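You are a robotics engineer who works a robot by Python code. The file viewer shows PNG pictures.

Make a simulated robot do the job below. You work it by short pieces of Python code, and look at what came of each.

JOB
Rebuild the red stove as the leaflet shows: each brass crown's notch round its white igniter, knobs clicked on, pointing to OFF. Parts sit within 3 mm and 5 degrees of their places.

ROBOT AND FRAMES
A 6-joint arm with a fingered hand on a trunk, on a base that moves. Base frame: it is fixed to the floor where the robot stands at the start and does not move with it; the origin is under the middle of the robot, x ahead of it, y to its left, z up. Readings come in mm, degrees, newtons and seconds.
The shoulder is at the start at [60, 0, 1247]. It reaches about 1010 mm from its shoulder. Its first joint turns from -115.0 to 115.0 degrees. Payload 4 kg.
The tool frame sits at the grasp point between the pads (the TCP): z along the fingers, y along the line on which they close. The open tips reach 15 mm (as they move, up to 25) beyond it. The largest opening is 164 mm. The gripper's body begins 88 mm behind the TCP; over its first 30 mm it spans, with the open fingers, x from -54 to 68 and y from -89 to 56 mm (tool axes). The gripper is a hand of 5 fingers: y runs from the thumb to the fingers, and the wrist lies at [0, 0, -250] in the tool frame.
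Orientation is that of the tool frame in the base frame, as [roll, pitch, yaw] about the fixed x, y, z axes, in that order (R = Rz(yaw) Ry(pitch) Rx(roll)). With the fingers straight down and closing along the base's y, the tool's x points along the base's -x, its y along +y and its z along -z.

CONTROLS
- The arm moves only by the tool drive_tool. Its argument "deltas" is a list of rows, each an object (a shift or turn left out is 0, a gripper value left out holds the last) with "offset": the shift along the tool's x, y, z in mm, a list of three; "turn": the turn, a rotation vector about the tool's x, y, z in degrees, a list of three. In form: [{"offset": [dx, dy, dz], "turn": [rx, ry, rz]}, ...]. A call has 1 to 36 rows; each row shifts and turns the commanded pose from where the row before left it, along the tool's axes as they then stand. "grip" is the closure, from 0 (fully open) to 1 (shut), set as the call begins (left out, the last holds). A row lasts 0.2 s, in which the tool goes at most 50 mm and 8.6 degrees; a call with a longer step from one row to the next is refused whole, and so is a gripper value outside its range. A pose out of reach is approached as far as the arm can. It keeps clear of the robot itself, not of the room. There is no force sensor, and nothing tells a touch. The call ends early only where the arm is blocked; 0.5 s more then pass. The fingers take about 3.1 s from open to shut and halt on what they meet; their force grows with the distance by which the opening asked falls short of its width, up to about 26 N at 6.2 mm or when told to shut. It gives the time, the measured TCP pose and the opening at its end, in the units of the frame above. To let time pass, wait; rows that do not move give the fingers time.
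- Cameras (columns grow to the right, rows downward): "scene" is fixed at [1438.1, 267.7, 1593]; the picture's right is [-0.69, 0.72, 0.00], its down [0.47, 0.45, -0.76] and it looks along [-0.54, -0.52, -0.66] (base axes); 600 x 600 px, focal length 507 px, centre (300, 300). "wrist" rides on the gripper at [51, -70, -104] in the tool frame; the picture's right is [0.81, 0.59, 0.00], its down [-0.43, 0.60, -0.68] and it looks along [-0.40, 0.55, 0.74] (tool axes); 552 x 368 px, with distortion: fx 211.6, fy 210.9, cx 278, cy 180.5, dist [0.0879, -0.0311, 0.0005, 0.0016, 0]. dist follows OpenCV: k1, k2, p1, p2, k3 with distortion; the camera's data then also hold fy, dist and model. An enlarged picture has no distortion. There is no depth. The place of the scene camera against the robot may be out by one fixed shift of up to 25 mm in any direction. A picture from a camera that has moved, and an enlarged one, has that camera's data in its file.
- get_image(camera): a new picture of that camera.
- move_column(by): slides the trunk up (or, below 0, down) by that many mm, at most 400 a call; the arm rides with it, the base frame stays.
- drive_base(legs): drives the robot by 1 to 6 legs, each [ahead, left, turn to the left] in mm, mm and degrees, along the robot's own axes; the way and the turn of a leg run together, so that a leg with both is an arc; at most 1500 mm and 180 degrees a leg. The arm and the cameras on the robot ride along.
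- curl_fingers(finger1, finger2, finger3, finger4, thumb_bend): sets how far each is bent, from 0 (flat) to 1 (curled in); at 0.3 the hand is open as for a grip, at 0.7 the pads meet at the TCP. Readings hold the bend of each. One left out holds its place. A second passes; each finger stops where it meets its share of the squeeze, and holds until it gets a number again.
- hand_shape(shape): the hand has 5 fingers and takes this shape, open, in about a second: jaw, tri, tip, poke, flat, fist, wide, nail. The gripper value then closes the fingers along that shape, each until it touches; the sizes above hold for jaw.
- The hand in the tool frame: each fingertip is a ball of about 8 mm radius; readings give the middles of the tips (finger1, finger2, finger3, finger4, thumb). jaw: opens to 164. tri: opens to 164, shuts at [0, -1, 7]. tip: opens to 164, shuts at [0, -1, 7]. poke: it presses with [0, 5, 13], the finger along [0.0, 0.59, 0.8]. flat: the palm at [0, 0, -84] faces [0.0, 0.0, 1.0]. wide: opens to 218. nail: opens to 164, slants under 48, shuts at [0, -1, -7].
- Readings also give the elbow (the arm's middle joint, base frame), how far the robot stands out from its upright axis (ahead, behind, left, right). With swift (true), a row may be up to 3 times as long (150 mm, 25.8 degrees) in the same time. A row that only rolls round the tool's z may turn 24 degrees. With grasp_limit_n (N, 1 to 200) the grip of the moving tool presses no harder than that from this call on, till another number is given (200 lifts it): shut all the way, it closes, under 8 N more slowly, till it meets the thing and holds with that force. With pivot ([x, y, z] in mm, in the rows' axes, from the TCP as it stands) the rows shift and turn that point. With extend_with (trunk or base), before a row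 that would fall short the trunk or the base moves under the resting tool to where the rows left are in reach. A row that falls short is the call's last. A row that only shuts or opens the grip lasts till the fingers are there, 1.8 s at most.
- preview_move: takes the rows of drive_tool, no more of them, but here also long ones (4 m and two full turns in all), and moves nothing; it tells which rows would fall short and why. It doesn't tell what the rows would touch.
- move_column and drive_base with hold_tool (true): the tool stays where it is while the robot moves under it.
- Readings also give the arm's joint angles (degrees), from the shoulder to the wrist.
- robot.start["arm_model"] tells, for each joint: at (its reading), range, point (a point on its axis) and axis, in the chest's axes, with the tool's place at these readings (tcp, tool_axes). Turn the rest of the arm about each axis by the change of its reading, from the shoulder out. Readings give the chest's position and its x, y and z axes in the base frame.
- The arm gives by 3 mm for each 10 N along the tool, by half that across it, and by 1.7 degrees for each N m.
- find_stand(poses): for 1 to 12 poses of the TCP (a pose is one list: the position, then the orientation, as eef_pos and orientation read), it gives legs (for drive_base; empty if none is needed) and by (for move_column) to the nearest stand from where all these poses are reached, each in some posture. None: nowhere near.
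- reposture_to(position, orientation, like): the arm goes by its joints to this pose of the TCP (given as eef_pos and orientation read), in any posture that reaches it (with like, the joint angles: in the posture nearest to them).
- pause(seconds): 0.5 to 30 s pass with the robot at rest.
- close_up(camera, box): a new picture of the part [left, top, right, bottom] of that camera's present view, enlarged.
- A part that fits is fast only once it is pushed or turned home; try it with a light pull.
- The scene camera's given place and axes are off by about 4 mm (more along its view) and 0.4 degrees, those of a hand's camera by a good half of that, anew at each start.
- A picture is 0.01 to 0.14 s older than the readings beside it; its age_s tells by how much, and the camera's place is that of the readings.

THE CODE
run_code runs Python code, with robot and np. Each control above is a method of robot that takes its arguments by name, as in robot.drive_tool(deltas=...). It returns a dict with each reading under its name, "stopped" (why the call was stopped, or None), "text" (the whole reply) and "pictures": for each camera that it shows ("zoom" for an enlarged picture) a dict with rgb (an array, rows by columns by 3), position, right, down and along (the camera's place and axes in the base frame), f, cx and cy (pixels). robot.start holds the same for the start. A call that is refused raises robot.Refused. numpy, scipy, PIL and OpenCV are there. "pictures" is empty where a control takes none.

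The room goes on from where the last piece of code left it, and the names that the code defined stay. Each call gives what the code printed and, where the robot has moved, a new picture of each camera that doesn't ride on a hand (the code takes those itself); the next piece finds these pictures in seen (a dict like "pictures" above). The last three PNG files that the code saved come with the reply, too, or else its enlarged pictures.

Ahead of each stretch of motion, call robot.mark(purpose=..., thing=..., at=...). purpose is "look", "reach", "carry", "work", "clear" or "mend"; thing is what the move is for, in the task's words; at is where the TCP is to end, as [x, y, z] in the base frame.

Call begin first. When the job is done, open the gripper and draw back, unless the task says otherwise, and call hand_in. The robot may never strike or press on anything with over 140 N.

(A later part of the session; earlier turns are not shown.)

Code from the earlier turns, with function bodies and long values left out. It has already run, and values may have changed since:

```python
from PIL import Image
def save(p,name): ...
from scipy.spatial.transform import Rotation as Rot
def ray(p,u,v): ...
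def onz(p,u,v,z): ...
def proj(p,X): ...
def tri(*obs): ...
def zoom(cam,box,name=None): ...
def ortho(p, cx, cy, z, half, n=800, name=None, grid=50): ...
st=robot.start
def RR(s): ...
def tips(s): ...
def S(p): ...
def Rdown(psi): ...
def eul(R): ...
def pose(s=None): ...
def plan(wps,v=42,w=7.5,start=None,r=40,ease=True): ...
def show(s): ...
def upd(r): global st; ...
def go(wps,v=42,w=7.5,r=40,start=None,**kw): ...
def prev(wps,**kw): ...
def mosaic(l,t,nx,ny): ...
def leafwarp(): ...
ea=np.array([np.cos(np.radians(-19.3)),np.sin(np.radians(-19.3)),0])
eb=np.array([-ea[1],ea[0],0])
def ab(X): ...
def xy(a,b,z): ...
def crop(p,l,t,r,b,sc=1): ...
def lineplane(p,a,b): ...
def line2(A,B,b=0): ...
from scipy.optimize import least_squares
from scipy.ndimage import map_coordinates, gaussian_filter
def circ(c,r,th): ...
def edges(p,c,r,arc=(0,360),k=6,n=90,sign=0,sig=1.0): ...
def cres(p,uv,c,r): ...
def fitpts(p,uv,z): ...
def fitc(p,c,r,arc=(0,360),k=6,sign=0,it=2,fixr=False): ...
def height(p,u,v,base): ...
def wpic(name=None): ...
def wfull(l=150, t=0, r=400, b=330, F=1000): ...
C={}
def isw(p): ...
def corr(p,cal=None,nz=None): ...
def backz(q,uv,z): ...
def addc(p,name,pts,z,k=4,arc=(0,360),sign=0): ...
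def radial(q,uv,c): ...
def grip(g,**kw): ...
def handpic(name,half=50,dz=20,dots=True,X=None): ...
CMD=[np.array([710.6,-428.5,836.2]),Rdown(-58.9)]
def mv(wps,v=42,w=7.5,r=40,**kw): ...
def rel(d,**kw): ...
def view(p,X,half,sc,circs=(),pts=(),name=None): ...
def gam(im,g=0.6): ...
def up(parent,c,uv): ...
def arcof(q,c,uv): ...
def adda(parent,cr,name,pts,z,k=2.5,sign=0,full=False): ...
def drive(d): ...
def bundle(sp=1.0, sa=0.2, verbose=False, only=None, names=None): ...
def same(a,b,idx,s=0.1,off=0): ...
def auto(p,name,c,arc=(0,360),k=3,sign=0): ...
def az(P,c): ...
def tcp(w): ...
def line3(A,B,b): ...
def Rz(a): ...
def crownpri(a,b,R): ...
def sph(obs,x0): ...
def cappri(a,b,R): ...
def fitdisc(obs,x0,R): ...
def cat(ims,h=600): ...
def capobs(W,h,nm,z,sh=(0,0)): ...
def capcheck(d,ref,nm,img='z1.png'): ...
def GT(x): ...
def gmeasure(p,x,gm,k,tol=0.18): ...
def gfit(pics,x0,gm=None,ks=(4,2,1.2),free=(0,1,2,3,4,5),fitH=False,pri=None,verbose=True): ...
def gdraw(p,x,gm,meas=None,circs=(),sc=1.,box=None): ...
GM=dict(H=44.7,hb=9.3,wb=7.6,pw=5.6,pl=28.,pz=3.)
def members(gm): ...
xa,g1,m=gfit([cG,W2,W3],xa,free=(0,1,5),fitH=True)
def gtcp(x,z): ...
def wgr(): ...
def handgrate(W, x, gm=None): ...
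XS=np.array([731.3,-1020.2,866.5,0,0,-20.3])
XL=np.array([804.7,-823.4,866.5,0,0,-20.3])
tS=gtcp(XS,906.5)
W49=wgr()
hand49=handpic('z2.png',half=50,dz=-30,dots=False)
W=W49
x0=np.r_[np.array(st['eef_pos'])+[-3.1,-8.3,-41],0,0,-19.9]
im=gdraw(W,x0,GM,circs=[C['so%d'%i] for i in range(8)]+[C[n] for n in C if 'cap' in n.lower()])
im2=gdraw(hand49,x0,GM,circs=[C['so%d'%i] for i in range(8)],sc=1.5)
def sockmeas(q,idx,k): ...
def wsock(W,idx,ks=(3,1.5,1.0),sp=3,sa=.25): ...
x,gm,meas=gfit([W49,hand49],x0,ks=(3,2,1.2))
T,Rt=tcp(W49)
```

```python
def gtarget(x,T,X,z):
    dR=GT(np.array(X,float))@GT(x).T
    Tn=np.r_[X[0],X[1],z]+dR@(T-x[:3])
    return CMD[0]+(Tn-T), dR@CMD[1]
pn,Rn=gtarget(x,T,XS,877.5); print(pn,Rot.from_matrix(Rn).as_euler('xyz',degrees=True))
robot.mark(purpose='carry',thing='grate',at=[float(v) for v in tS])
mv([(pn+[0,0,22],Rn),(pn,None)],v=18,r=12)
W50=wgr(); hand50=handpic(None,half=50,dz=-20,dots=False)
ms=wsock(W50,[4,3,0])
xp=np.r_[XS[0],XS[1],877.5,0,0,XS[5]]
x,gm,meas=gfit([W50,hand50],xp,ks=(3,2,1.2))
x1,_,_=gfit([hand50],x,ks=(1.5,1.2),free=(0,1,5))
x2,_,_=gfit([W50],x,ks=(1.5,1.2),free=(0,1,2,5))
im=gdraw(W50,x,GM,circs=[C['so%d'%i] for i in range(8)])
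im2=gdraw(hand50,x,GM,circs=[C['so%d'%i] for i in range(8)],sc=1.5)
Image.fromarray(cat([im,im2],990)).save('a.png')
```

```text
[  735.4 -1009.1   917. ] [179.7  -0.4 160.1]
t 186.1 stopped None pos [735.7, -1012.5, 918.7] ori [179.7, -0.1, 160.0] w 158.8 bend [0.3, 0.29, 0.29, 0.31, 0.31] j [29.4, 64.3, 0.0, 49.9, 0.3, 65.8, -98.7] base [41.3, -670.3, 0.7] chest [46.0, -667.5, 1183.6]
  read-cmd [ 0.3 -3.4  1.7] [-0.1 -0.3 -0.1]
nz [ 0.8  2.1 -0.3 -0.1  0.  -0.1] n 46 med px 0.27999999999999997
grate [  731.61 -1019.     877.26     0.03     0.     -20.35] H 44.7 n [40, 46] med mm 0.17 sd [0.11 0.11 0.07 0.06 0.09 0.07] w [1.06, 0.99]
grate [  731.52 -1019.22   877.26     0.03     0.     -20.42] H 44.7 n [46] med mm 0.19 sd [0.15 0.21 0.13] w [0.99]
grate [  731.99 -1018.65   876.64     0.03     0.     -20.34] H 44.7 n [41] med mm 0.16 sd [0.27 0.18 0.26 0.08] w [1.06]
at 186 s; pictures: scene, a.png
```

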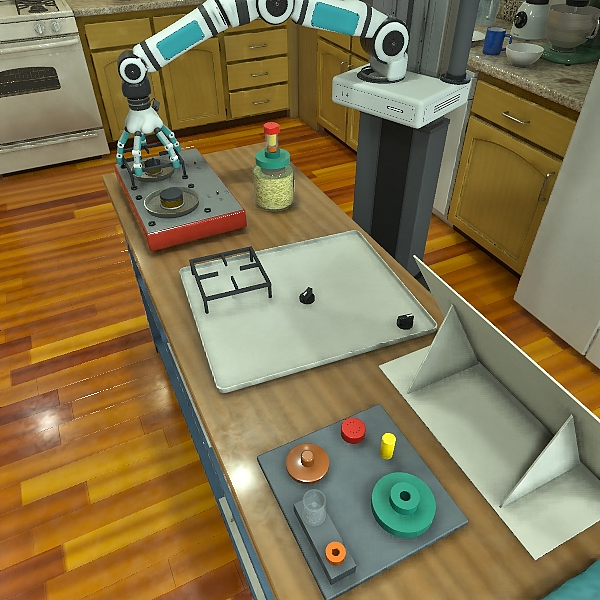

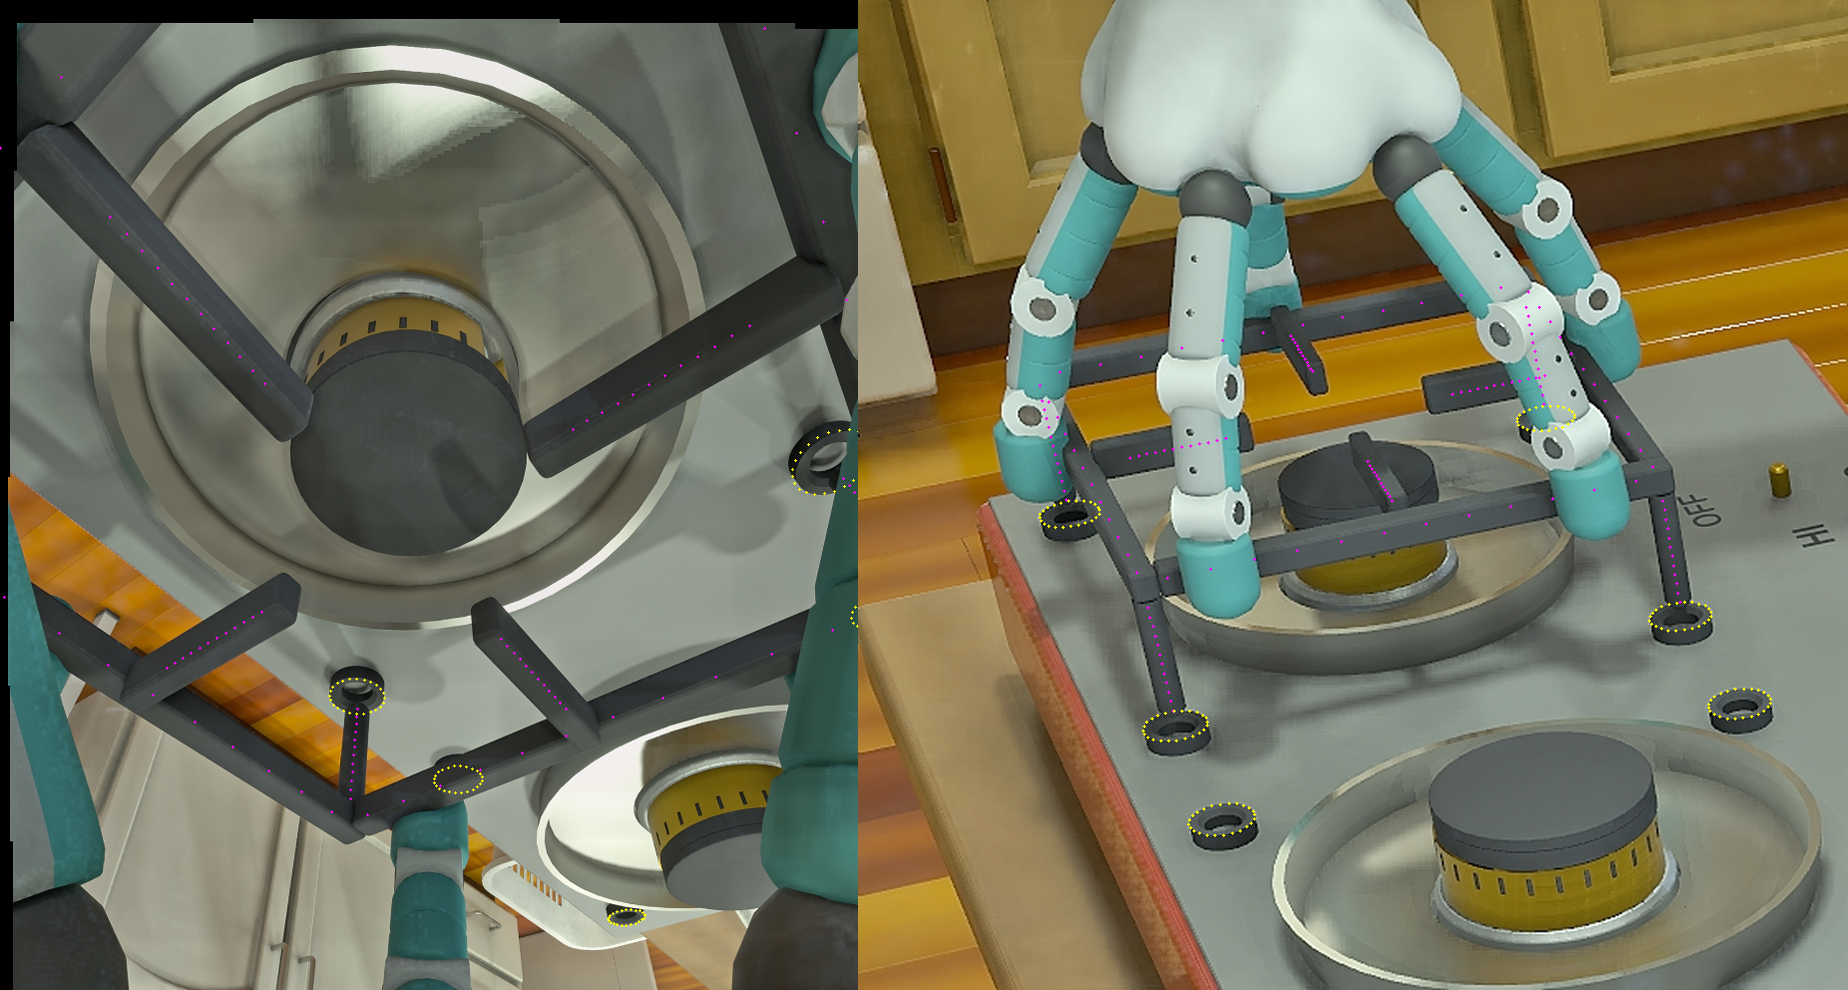

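```python
p=CMD[0].copy()
mv([(p+[-0.3,-1.0,-3],None),(p+[-0.3,-1.0,-11.3],None)],v=3,r=1)
W51=wgr(); hand51=handpic(None,half=50,dz=-10,dots=False)
ms=wsock(W51,[4,3,0])
x,gm,meas=gfit([W51,hand51],np.array(XS,float),ks=(3,2,1.2))
x1,_,_=gfit([hand51],x,ks=(1.5,1.2),free=(0,1,5))
Image.fromarray(cat([gam(W51['rgb'],.75),gam(hand51['rgb'],.75)],990)).save('a.png')
```

```text
t 187.4 stopped None pos [736.6, -1013.5, 908.8] ori [179.8, -0.2, 159.9] w 158.8 bend [0.3, 0.29, 0.29, 0.31, 0.31] j [29.5, 65.6, 0.0, 49.1, 0.2, 65.5, -98.7] base [41.3, -670.3, 0.7] chest [45.9, -667.2, 1183.6]
  read-cmd [ 1.5 -3.4  3.1] [-0.1 -0.2 -0.2]
nz [-2.5  2.2  1.8 -0.2  0.  -0.1] n 41 med px 0.33599999999999997
grate [  731.67 -1020.24   867.95    -0.04     0.02   -20.42] H 44.7 n [39, 48] med mm 0.15 sd [0.09 0.09 0.07 0.06 0.08 0.07] w [1.0, 0.99]
grate [  731.54 -1020.51   867.95    -0.04     0.02   -20.51] H 44.7 n [48] med mm 0.2 sd [0.19 0.19 0.16] w [0.99]
at 187 s; pictures: scene, a.png
```

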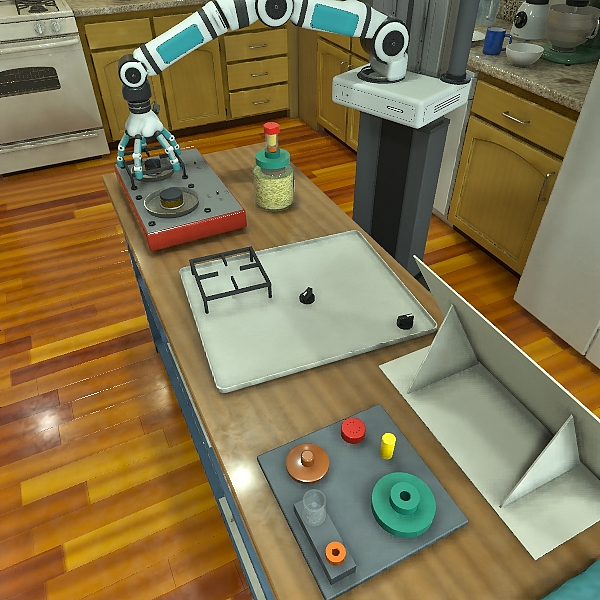

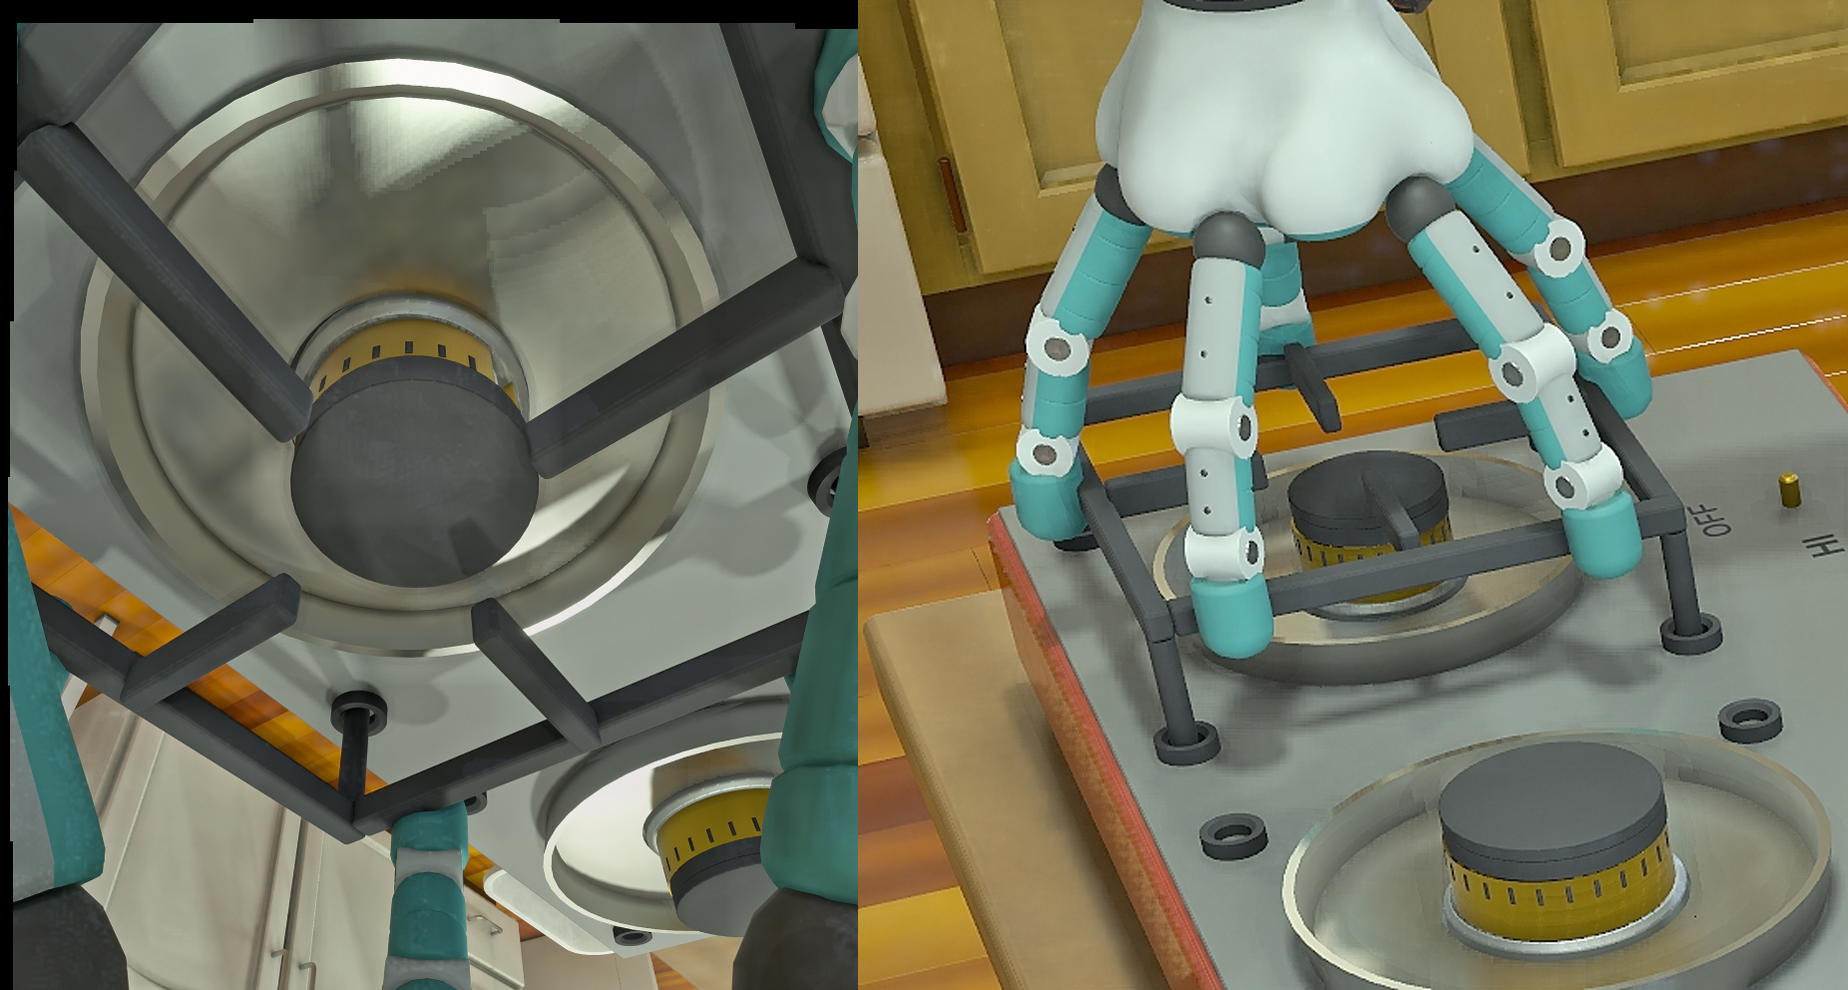

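```python
Z=dict(offset=[0,0,0],turn=[0,0,0])
rel([0,0,-1.3],v=3)
robot.mark(purpose='clear',thing='grate',at=[float(CMD[0][0]),float(CMD[0][1]),975.])
upd(robot.drive_tool(deltas=[Z]*4,grip=0.147))
print(np.hypot(*np.array(st['fingertips'])[:,:2].T))
hand52=handpic('a.png',half=50,dz=-10,dots=False)
x1,_,_=gfit([hand52],np.array(XS,float),ks=(2,1.5,1.2),free=(0,1,2,5))
print(ab(np.array(st['robot x, y, heading'][:2])), ea, eb, xa)
```

```text
t 187.8 stopped None pos [736.6, -1013.6, 908.6] ori [180.0, -0.3, 159.8] w 158.8 bend [0.3, 0.29, 0.29, 0.31, 0.31] j [29.5, 65.7, 0.0, 48.9, 0.1, 65.6, -98.7] base [41.4, -670.3, 0.7] chest [45.7, -667.1, 1183.7]
  read-cmd [ 1.5 -3.5  4.2] [-0.3 -0.  -0.3]
t 189.8 stopped None pos [736.2, -1014.9, 906.2] ori [179.9, -0.2, 159.9] w 185.8 bend [0.21, 0.22, 0.22, 0.21, 0.05] j [29.5, 65.8, 0.0, 49.0, 0.2, 65.1, -98.8] base [41.3, -670.3, 0.7] chest [45.6, -667.3, 1183.6]
[100.8 101.5 100.9 100.4 101.9]
grate [  731.16 -1022.07   867.04     0.       0.     -20.19] H 44.7 n [42] med mm 0.06 sd [0.64 1.2  0.62 0.11] w [0.98]
[ 260.5 -619. ] [ 0.9 -0.3  0. ] [0.3 0.9 0. ] [ 878.7 -503.8  804.8    0.     0.   -25.8]
at 190 s; pictures: scene, a.png
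```

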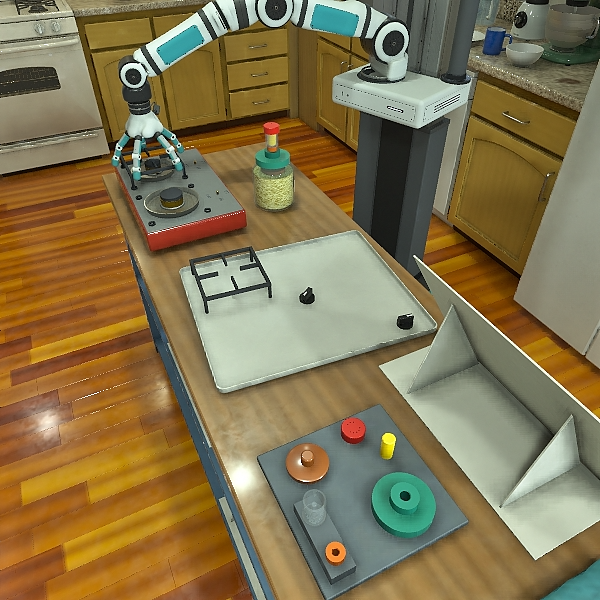

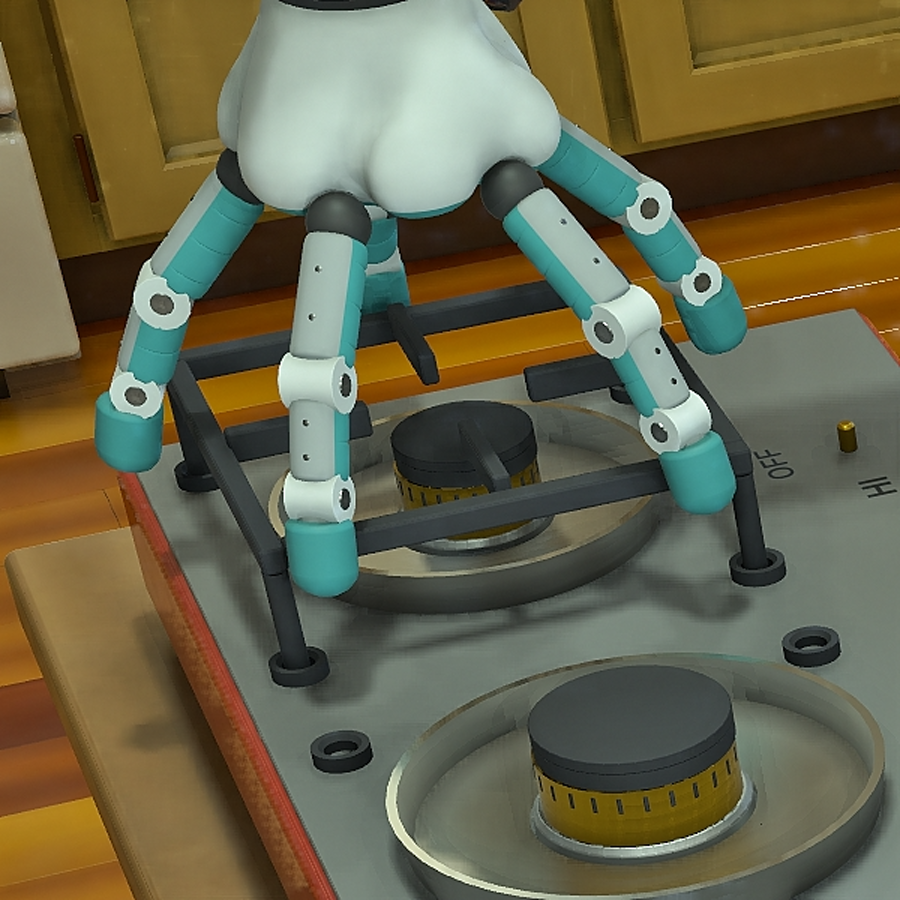

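```python
p=CMD[0].copy()
mv([(p+[0,0,62],None)],v=25)
tA=gtcp(xa,843.5); print(tA)
robot.mark(purpose='reach',thing='grate',at=[float(v) for v in tA])
h=np.radians(st['robot x, y, heading'][2]); d=200*eb[:2]-2*ea[:2]
d=np.array([[np.cos(h),np.sin(h)],[-np.sin(h),np.cos(h)]])@d
drive(d)
print(CMD[0])
prev([(np.r_[tA[:2]-[25,90],955],Rdown(xa[5])),(np.r_[tA[:2],915],None),(np.r_[tA[:2],876],None)],start=(CMD[0],CMD[1]))
hand53=handpic(None,half=45,X=np.array([XS[0],XS[1],890.]),dots=False)
x1,_,_=gfit([hand53],np.array(XS,float),ks=(2,1.5,1.2),free=(0,1,5))
save(hand53,'a.png')
```

```text
t 191.1 stopped None pos [734.4, -1013.9, 968.1] ori [179.9, -0.2, 159.9] w 185.8 bend [0.21, 0.22, 0.22, 0.21, 0.05] j [29.5, 60.7, 0.0, 49.4, 0.1, 69.9, -98.8] base [41.3, -670.3, 0.7] chest [45.5, -667.3, 1183.6]
  read-cmd [-0.7 -3.8  1.7] [-0.2 -0.2 -0.2]
[ 882.5 -495.8  843.5]
t 193.1 stopped None pos [799.1, -823.5, 968.3] ori [179.9, -0.2, 159.8] w 185.8 bend [0.21, 0.22, 0.22, 0.21, 0.05] j [29.5, 60.6, 0.0, 49.6, 0.1, 69.8, -98.7] base [106.6, -471.0, 0.6] chest [109.7, -477.3, 1182.0]
  read-cmd [ -0.7 -11.5   1.9] [-0.2 -0.2 -0.2] a,b [ 256.3 -409.3]
[ 799.8 -812.   966.4]
every row is in reach
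fingertips at the last pose, as now bent (base frame): [[783.0, -493.0, 876.0], [866.0, -408.0, 877.0], [972.0, -460.0, 876.0], [956.0, -578.0, 877.0], [839.0, -598.0, 876.0]]
grate [  730.5  -1023.1    866.5      0.       0.     -20.24] H 44.7 n [50] med mm 0.1 sd [0.1  0.14 0.07] w [0.99]
at 193 s; pictures: scene, a.png
```

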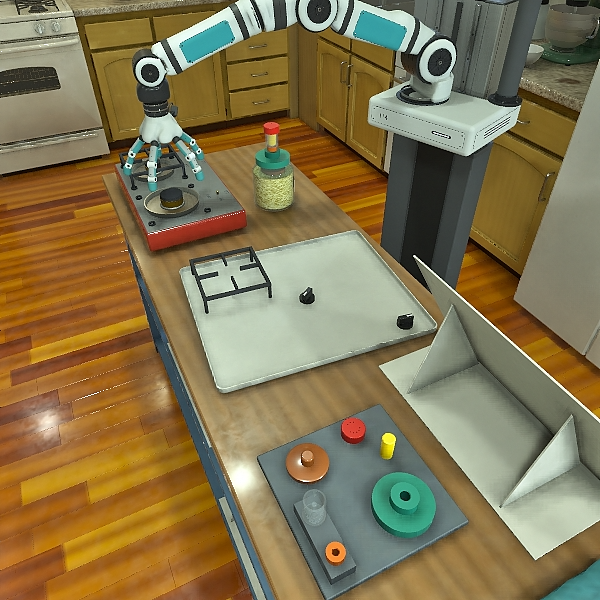

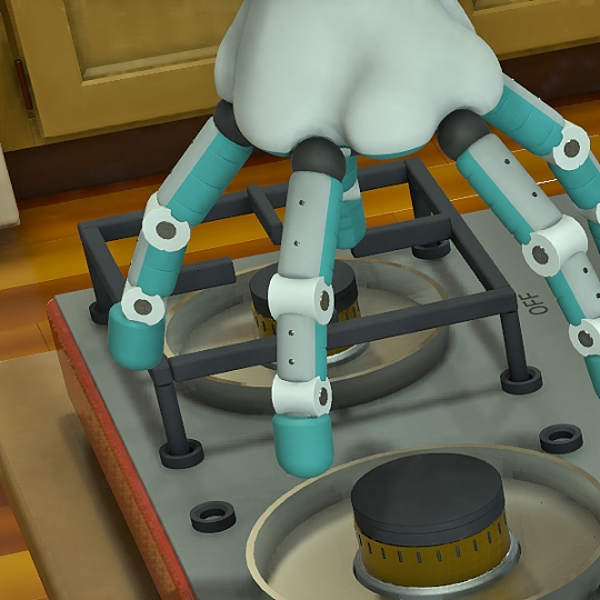

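```python
CMD[0]=np.array(st['eef_pos'])+[0,1.0,-1.8]; CMD[1]=Rot.from_euler('z',-0.15,degrees=True).as_matrix()@CMD[1]
mv([(np.r_[tA[:2]-[20,70],950],Rdown(xa[5])),(np.r_[tA[:2],910],None),(np.r_[tA[:2],876],None)],v=42,r=40)
W54=wgr(); hand54=handpic(None,half=65,dz=-20,dots=False)
x1,_,_=gfit([hand54],np.array(xa,float),ks=(2,1.5,1.2),free=(0,1,5))
x2,_,m=gfit([W54],np.array(xa,float),ks=(6,3,1.5),free=(0,1,2,5))
print('needed TCP shift (wrist)', gtcp(x2,0)[:2]-np.array(st['eef_pos'][:2]), x2[5]-(st['orientation'][2]-180))
Image.fromarray(cat([gdraw(W54,x2,GM),gam(hand54['rgb'],.75)],990)).save('a.png')
```

```text
t 196.4 stopped None pos [882.6, -495.6, 877.7] ori [-179.9, 0.4, 153.9] w 185.8 bend [0.21, 0.22, 0.22, 0.21, 0.05] j [2.2, 66.2, 0.0, 52.5, -0.2, 60.8, -65.6] base [106.6, -470.9, 0.5] chest [110.5, -476.1, 1183.2]
  read-cmd [0.1 0.2 1.7] [-0.3 -0.3 -0.3]
grate [ 878.93 -503.53  804.8     0.      0.    -25.83] H 44.7 n [67] med mm 0.09 sd [0.09 0.09 0.08] w [0.98]
grate [ 877.25 -504.29  806.67    0.      0.    -25.83] H 44.7 n [62] med mm 0.13 sd [0.1  0.1  0.11 0.06] w [0.99]
needed TCP shift (wrist) [-1.5 -0.8] 0.2739839212651205
at 196 s; pictures: scene, a.png
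```

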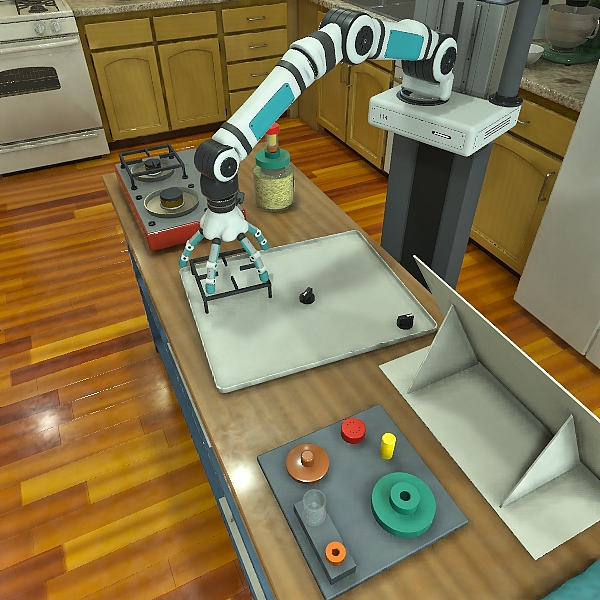

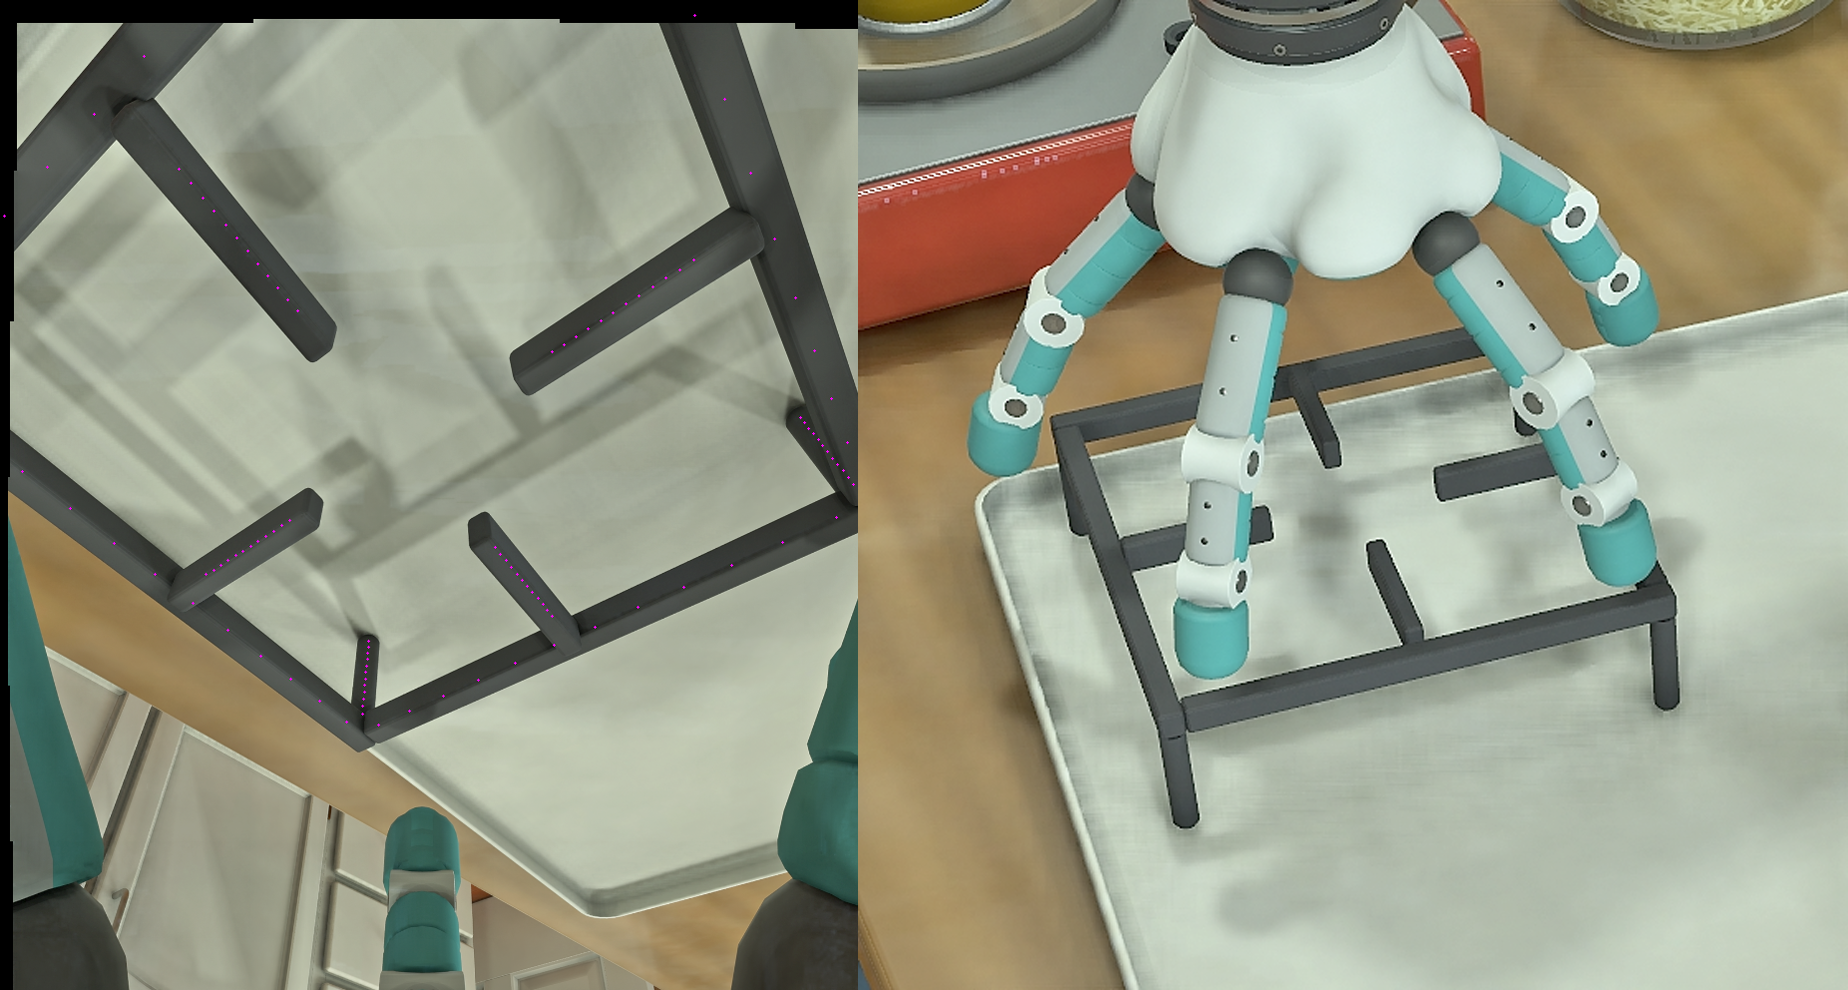

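```python
p=CMD[0].copy()
mv([(np.r_[p[:2]+[-1.5,-0.8],866],None),(np.r_[p[:2]+[-1.5,-0.8],844],None)],v=14,r=5)
upd(robot.drive_tool(deltas=[Z]*6,grip=1.0,grasp_limit_n=26))
print(st['fingertips'])
W55=wgr(); hand55=handpic(None,half=65,dz=0,dots=False)
x1,_,_=gfit([hand55],np.array(xa,float),ks=(3,1.5,1.2),free=(0,1,5))
x2,_,m=gfit([W55],np.array(xa,float),ks=(6,3,1.5))
print(x2[:3]-st['eef_pos'])
Image.fromarray(cat([gdraw(W55,x2,GM),gam(hand55['rgb'],.75)],990)).save('a.png')
```

```text
t 197.7 stopped None pos [881.3, -497.5, 845.2] ori [-179.9, 0.4, 153.9] w 184.9 bend [0.21, 0.21, 0.21, 0.21, 0.05] j [2.3, 69.3, 0.0, 51.6, -0.2, 58.6, -65.7] base [106.6, -470.9, 0.5] chest [110.6, -476.0, 1183.2]
  read-cmd [ 0.3 -0.9  1.2] [-0.3 -0.3 -0.3]
t 200.6 stopped None pos [882.1, -496.5, 845.7] ori [179.7, 0.5, 154.0] w 160.1 bend [0.31, 0.28, 0.28, 0.31, 0.31] j [2.4, 69.1, 0.0, 51.8, 0.2, 58.4, -66.0] base [106.6, -470.9, 0.6] chest [110.4, -475.7, 1183.2]
[[84.5, -27.1, 6.9], [51.6, 76.7, 3.8], [-51.6, 78.2, 4.3], [-84.6, -26.7, 7.0], [0.3, -91.2, 4.8]]
grate [ 878.99 -503.6   804.8     0.      0.    -25.77] H 44.7 n [65] med mm 0.1 sd [0.09 0.12 0.09] w [1.0]
grate [ 878.19 -503.67  805.33    0.03    0.13  -25.9 ] H 44.7 n [44] med mm 0.05 sd [0.27 0.13 0.25 0.14 0.11 0.07] w [0.99]
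[ -3.9  -7.2 -40.4]
at 201 s; pictures: scene, a.png
```

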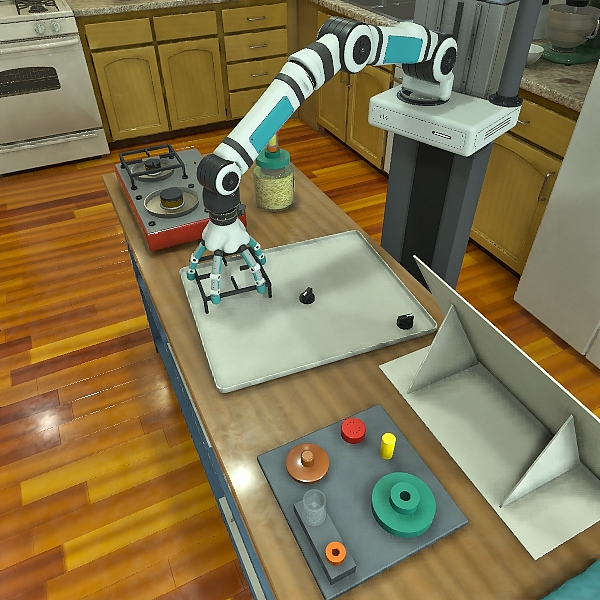

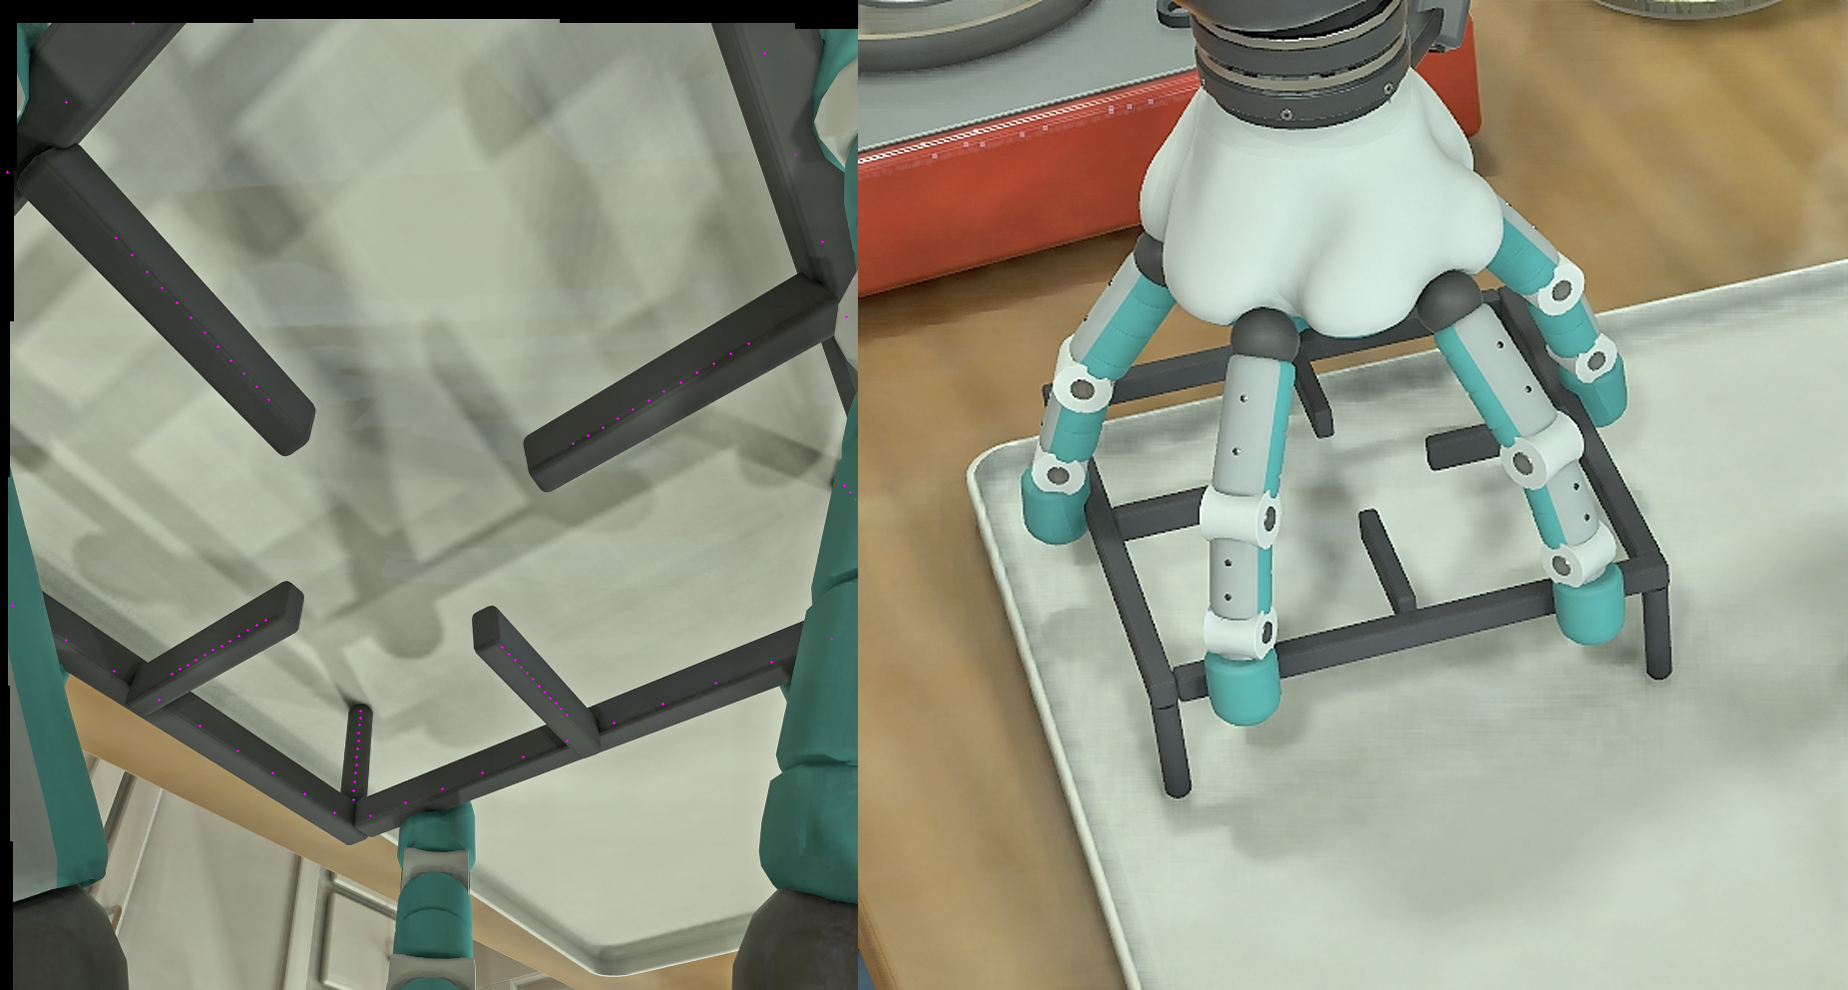

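```python
tL=gtcp(XL,907.5); print(tL)
robot.mark(purpose='carry',thing='grate',at=[float(v) for v in tL])
p=CMD[0].copy()
q=tL[:2]+[-0.5,0]
mv([(p+[0,0,50],None),(p+[-12,-45,121],None),(np.r_[q,965],Rdown(XL[5]+0.1)),(np.r_[q,920],None)],v=32,r=35)
W56=wgr(); hand56=handpic(None,half=55,dz=-20,dots=False)
xp=np.r_[XL[0],XL[1],880.5,0,0,XL[5]]
Image.fromarray(cat([gdraw(W56,xp,GM,circs=[C['so%d'%i] for i in range(8)]),gdraw(hand56,xp,GM,circs=[C['so%d'%i] for i in range(8)],sc=1.5)],990)).save('a.png')
```

```text
[ 807.8 -815.1  907.5]
t 204.3 stopped None pos [809.4, -818.3, 919.5] ori [-179.6, 0.3, 159.5] w 159.8 bend [0.31, 0.28, 0.28, 0.31, 0.31] j [28.6, 65.3, 0.0, 48.0, -0.4, 66.4, -97.4] base [106.6, -470.9, 0.5] chest [110.0, -476.9, 1183.7]
  read-cmd [ 2.1 -3.2 -0.5] [-0.5 -0.1 -0.3]
at 204 s; pictures: scene, a.png
```

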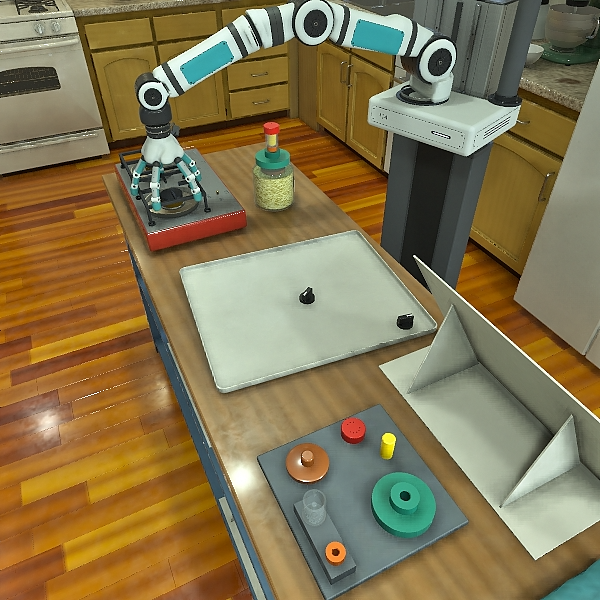

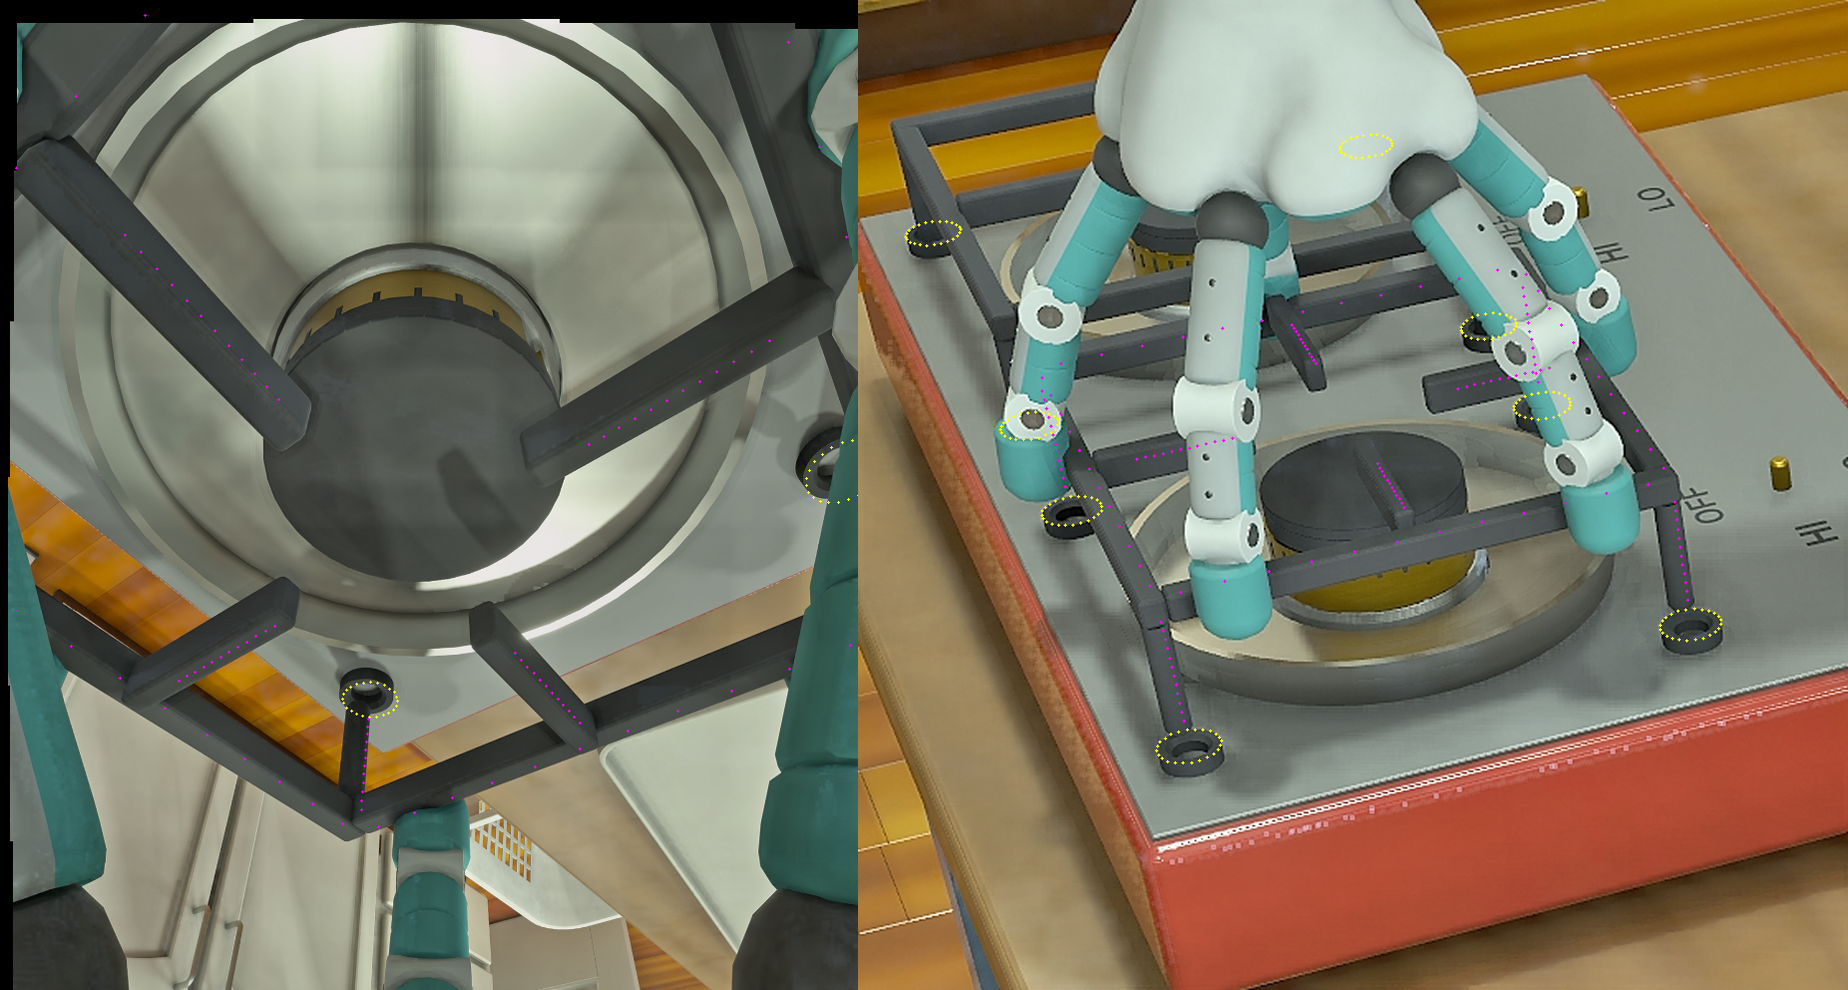

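```python
ms=wsock(W56,[0,1],ks=(4,2,1.2,1))
xp=np.r_[np.array(st['eef_pos'])+W56['nz'][:3]+[-3,-8,-40.5],0,0,XL[5]]
x,gm,meas=gfit([W56,hand56],xp,ks=(3,2,1.2))
x1,_,_=gfit([hand56],x,ks=(1.5,1.2),free=(0,1,5))
x2,_,_=gfit([W56],x,ks=(1.5,1.2),free=(0,1,2,5))
T,Rt=tcp(W56); print(T,x[:3]-T,XL)
Image.fromarray(cat([gdraw(W56,x,GM,circs=[C['so%d'%i] for i in range(8)]),gdraw(hand56,x,GM,circs=[C['so%d'%i] for i in range(8)],sc=1.5)],990)).save('a.png')
```

```text
nz [ 0.4  1.4 -0.6  0.  -0.1  0.1] n 30 med px 0.40599999999999997
grate [ 805.2  -825.43  878.54   -1.05    0.72  -20.44] H 44.7 n [43, 42] med mm 0.23 sd [0.1  0.11 0.08 0.08 0.11 0.06] w [1.05, 0.99]
grate [ 804.9  -825.99  878.54   -1.05    0.72  -20.62] H 44.7 n [47] med mm 0.14 sd [0.13 0.19 0.1 ] w [1.0]
grate [ 806.08 -824.65  877.47   -1.05    0.72  -20.43] H 44.7 n [42] med mm 0.17 sd [0.24 0.16 0.21 0.08] w [1.05]
[ 809.9 -816.7  919. ] [ -4.7  -8.7 -40.5] [ 804.7 -823.4  866.5    0.     0.   -20.3]
at 204 s; pictures: a.png
```

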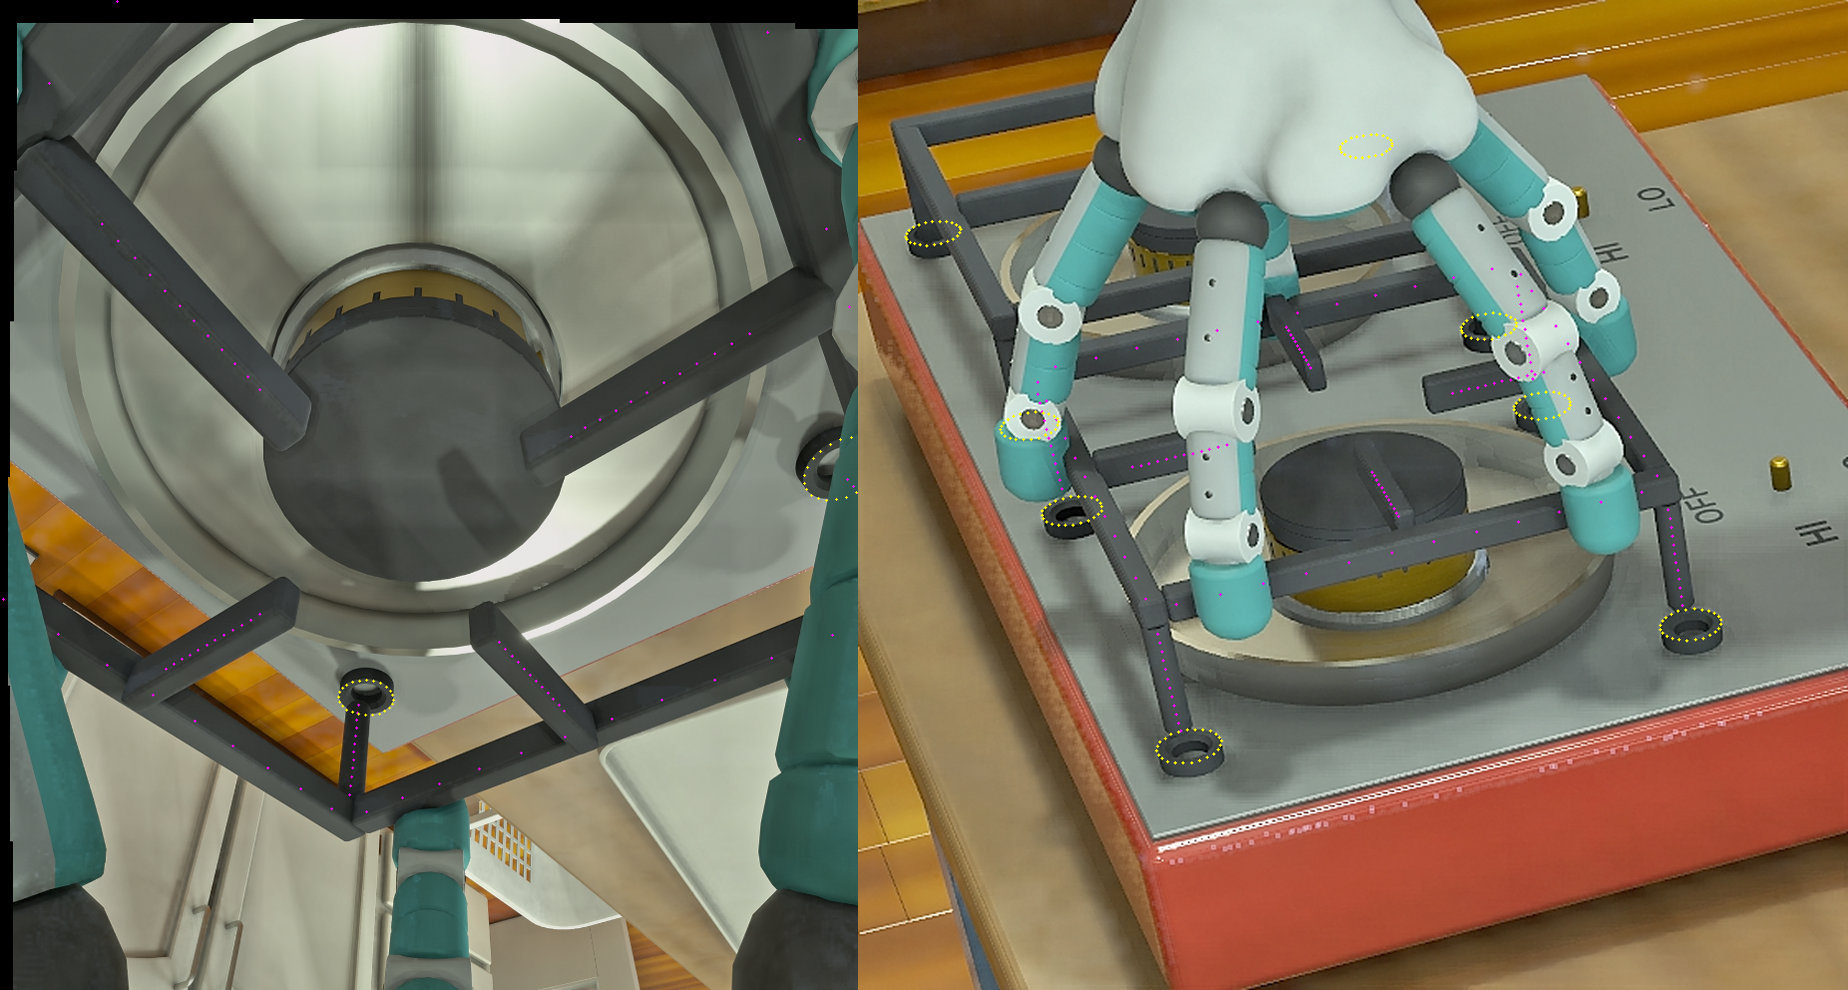

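```python
pn,Rn=gtarget(x,T,XL,875.3); print(pn-CMD[0],Rot.from_matrix(Rn).as_euler('xyz',degrees=True))
mv([(pn,Rn)],v=2,w=0.8)
W57=wgr(); hand57=handpic(None,half=55,dz=-20,dots=False)
ms=wsock(W57,[0,1],ks=(4,2,1.2,1))
xp=np.r_[XL[0],XL[1],875.5,0,0,XL[5]]
x,gm,meas=gfit([W57,hand57],xp,ks=(3,2,1.2))
x1,_,_=gfit([hand57],x,ks=(1.5,1.2),free=(0,1,5))
x2,_,_=gfit([W57],x,ks=(1.5,1.2),free=(0,1,2,5))
T,Rt=tcp(W57); print(T,x[:3]-T,XL)
Image.fromarray(cat([gam(W57['rgb'],.75),gam(hand57['rgb'],.75)],990)).save('a.png')
```

```text
[-1.3  1.5 -3.1] [178.9   0.7 159.9]
t 206.0 stopped None pos [806.6, -814.9, 917.7] ori [179.2, 1.1, 160.0] w 162.2 bend [0.31, 0.28, 0.28, 0.31, 0.31] j [28.9, 63.8, 0.0, 50.9, 1.1, 64.1, -98.8] base [106.6, -470.9, 0.5] chest [110.0, -476.8, 1183.7]
  read-cmd [ 0.6 -1.3  0.8] [-0.4 -0.3  0.1]
nz [ 0.5  1.1 -0.2  0.  -0.1  0.1] n 33 med px 0.6579999999999999
grate [ 804.84 -820.99  876.39    0.22   -0.32  -19.99] H 44.7 n [42, 44] med mm 0.2 sd [0.1  0.11 0.08 0.07 0.09 0.07] w [0.98, 1.01]
grate [ 804.49 -821.4   876.39    0.22   -0.32  -20.19] H 44.7 n [44] med mm 0.15 sd [0.15 0.21 0.12] w [1.01]
grate [ 805.64 -820.41  875.64    0.22   -0.32  -19.99] H 44.7 n [43] med mm 0.12 sd [0.27 0.17 0.22 0.07] w [0.98]
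[ 807.1 -813.6  917.6] [ -2.3  -7.4 -41.2] [ 804.7 -823.4  866.5    0.     0.   -20.3]
at 206 s; pictures: scene, a.png
```

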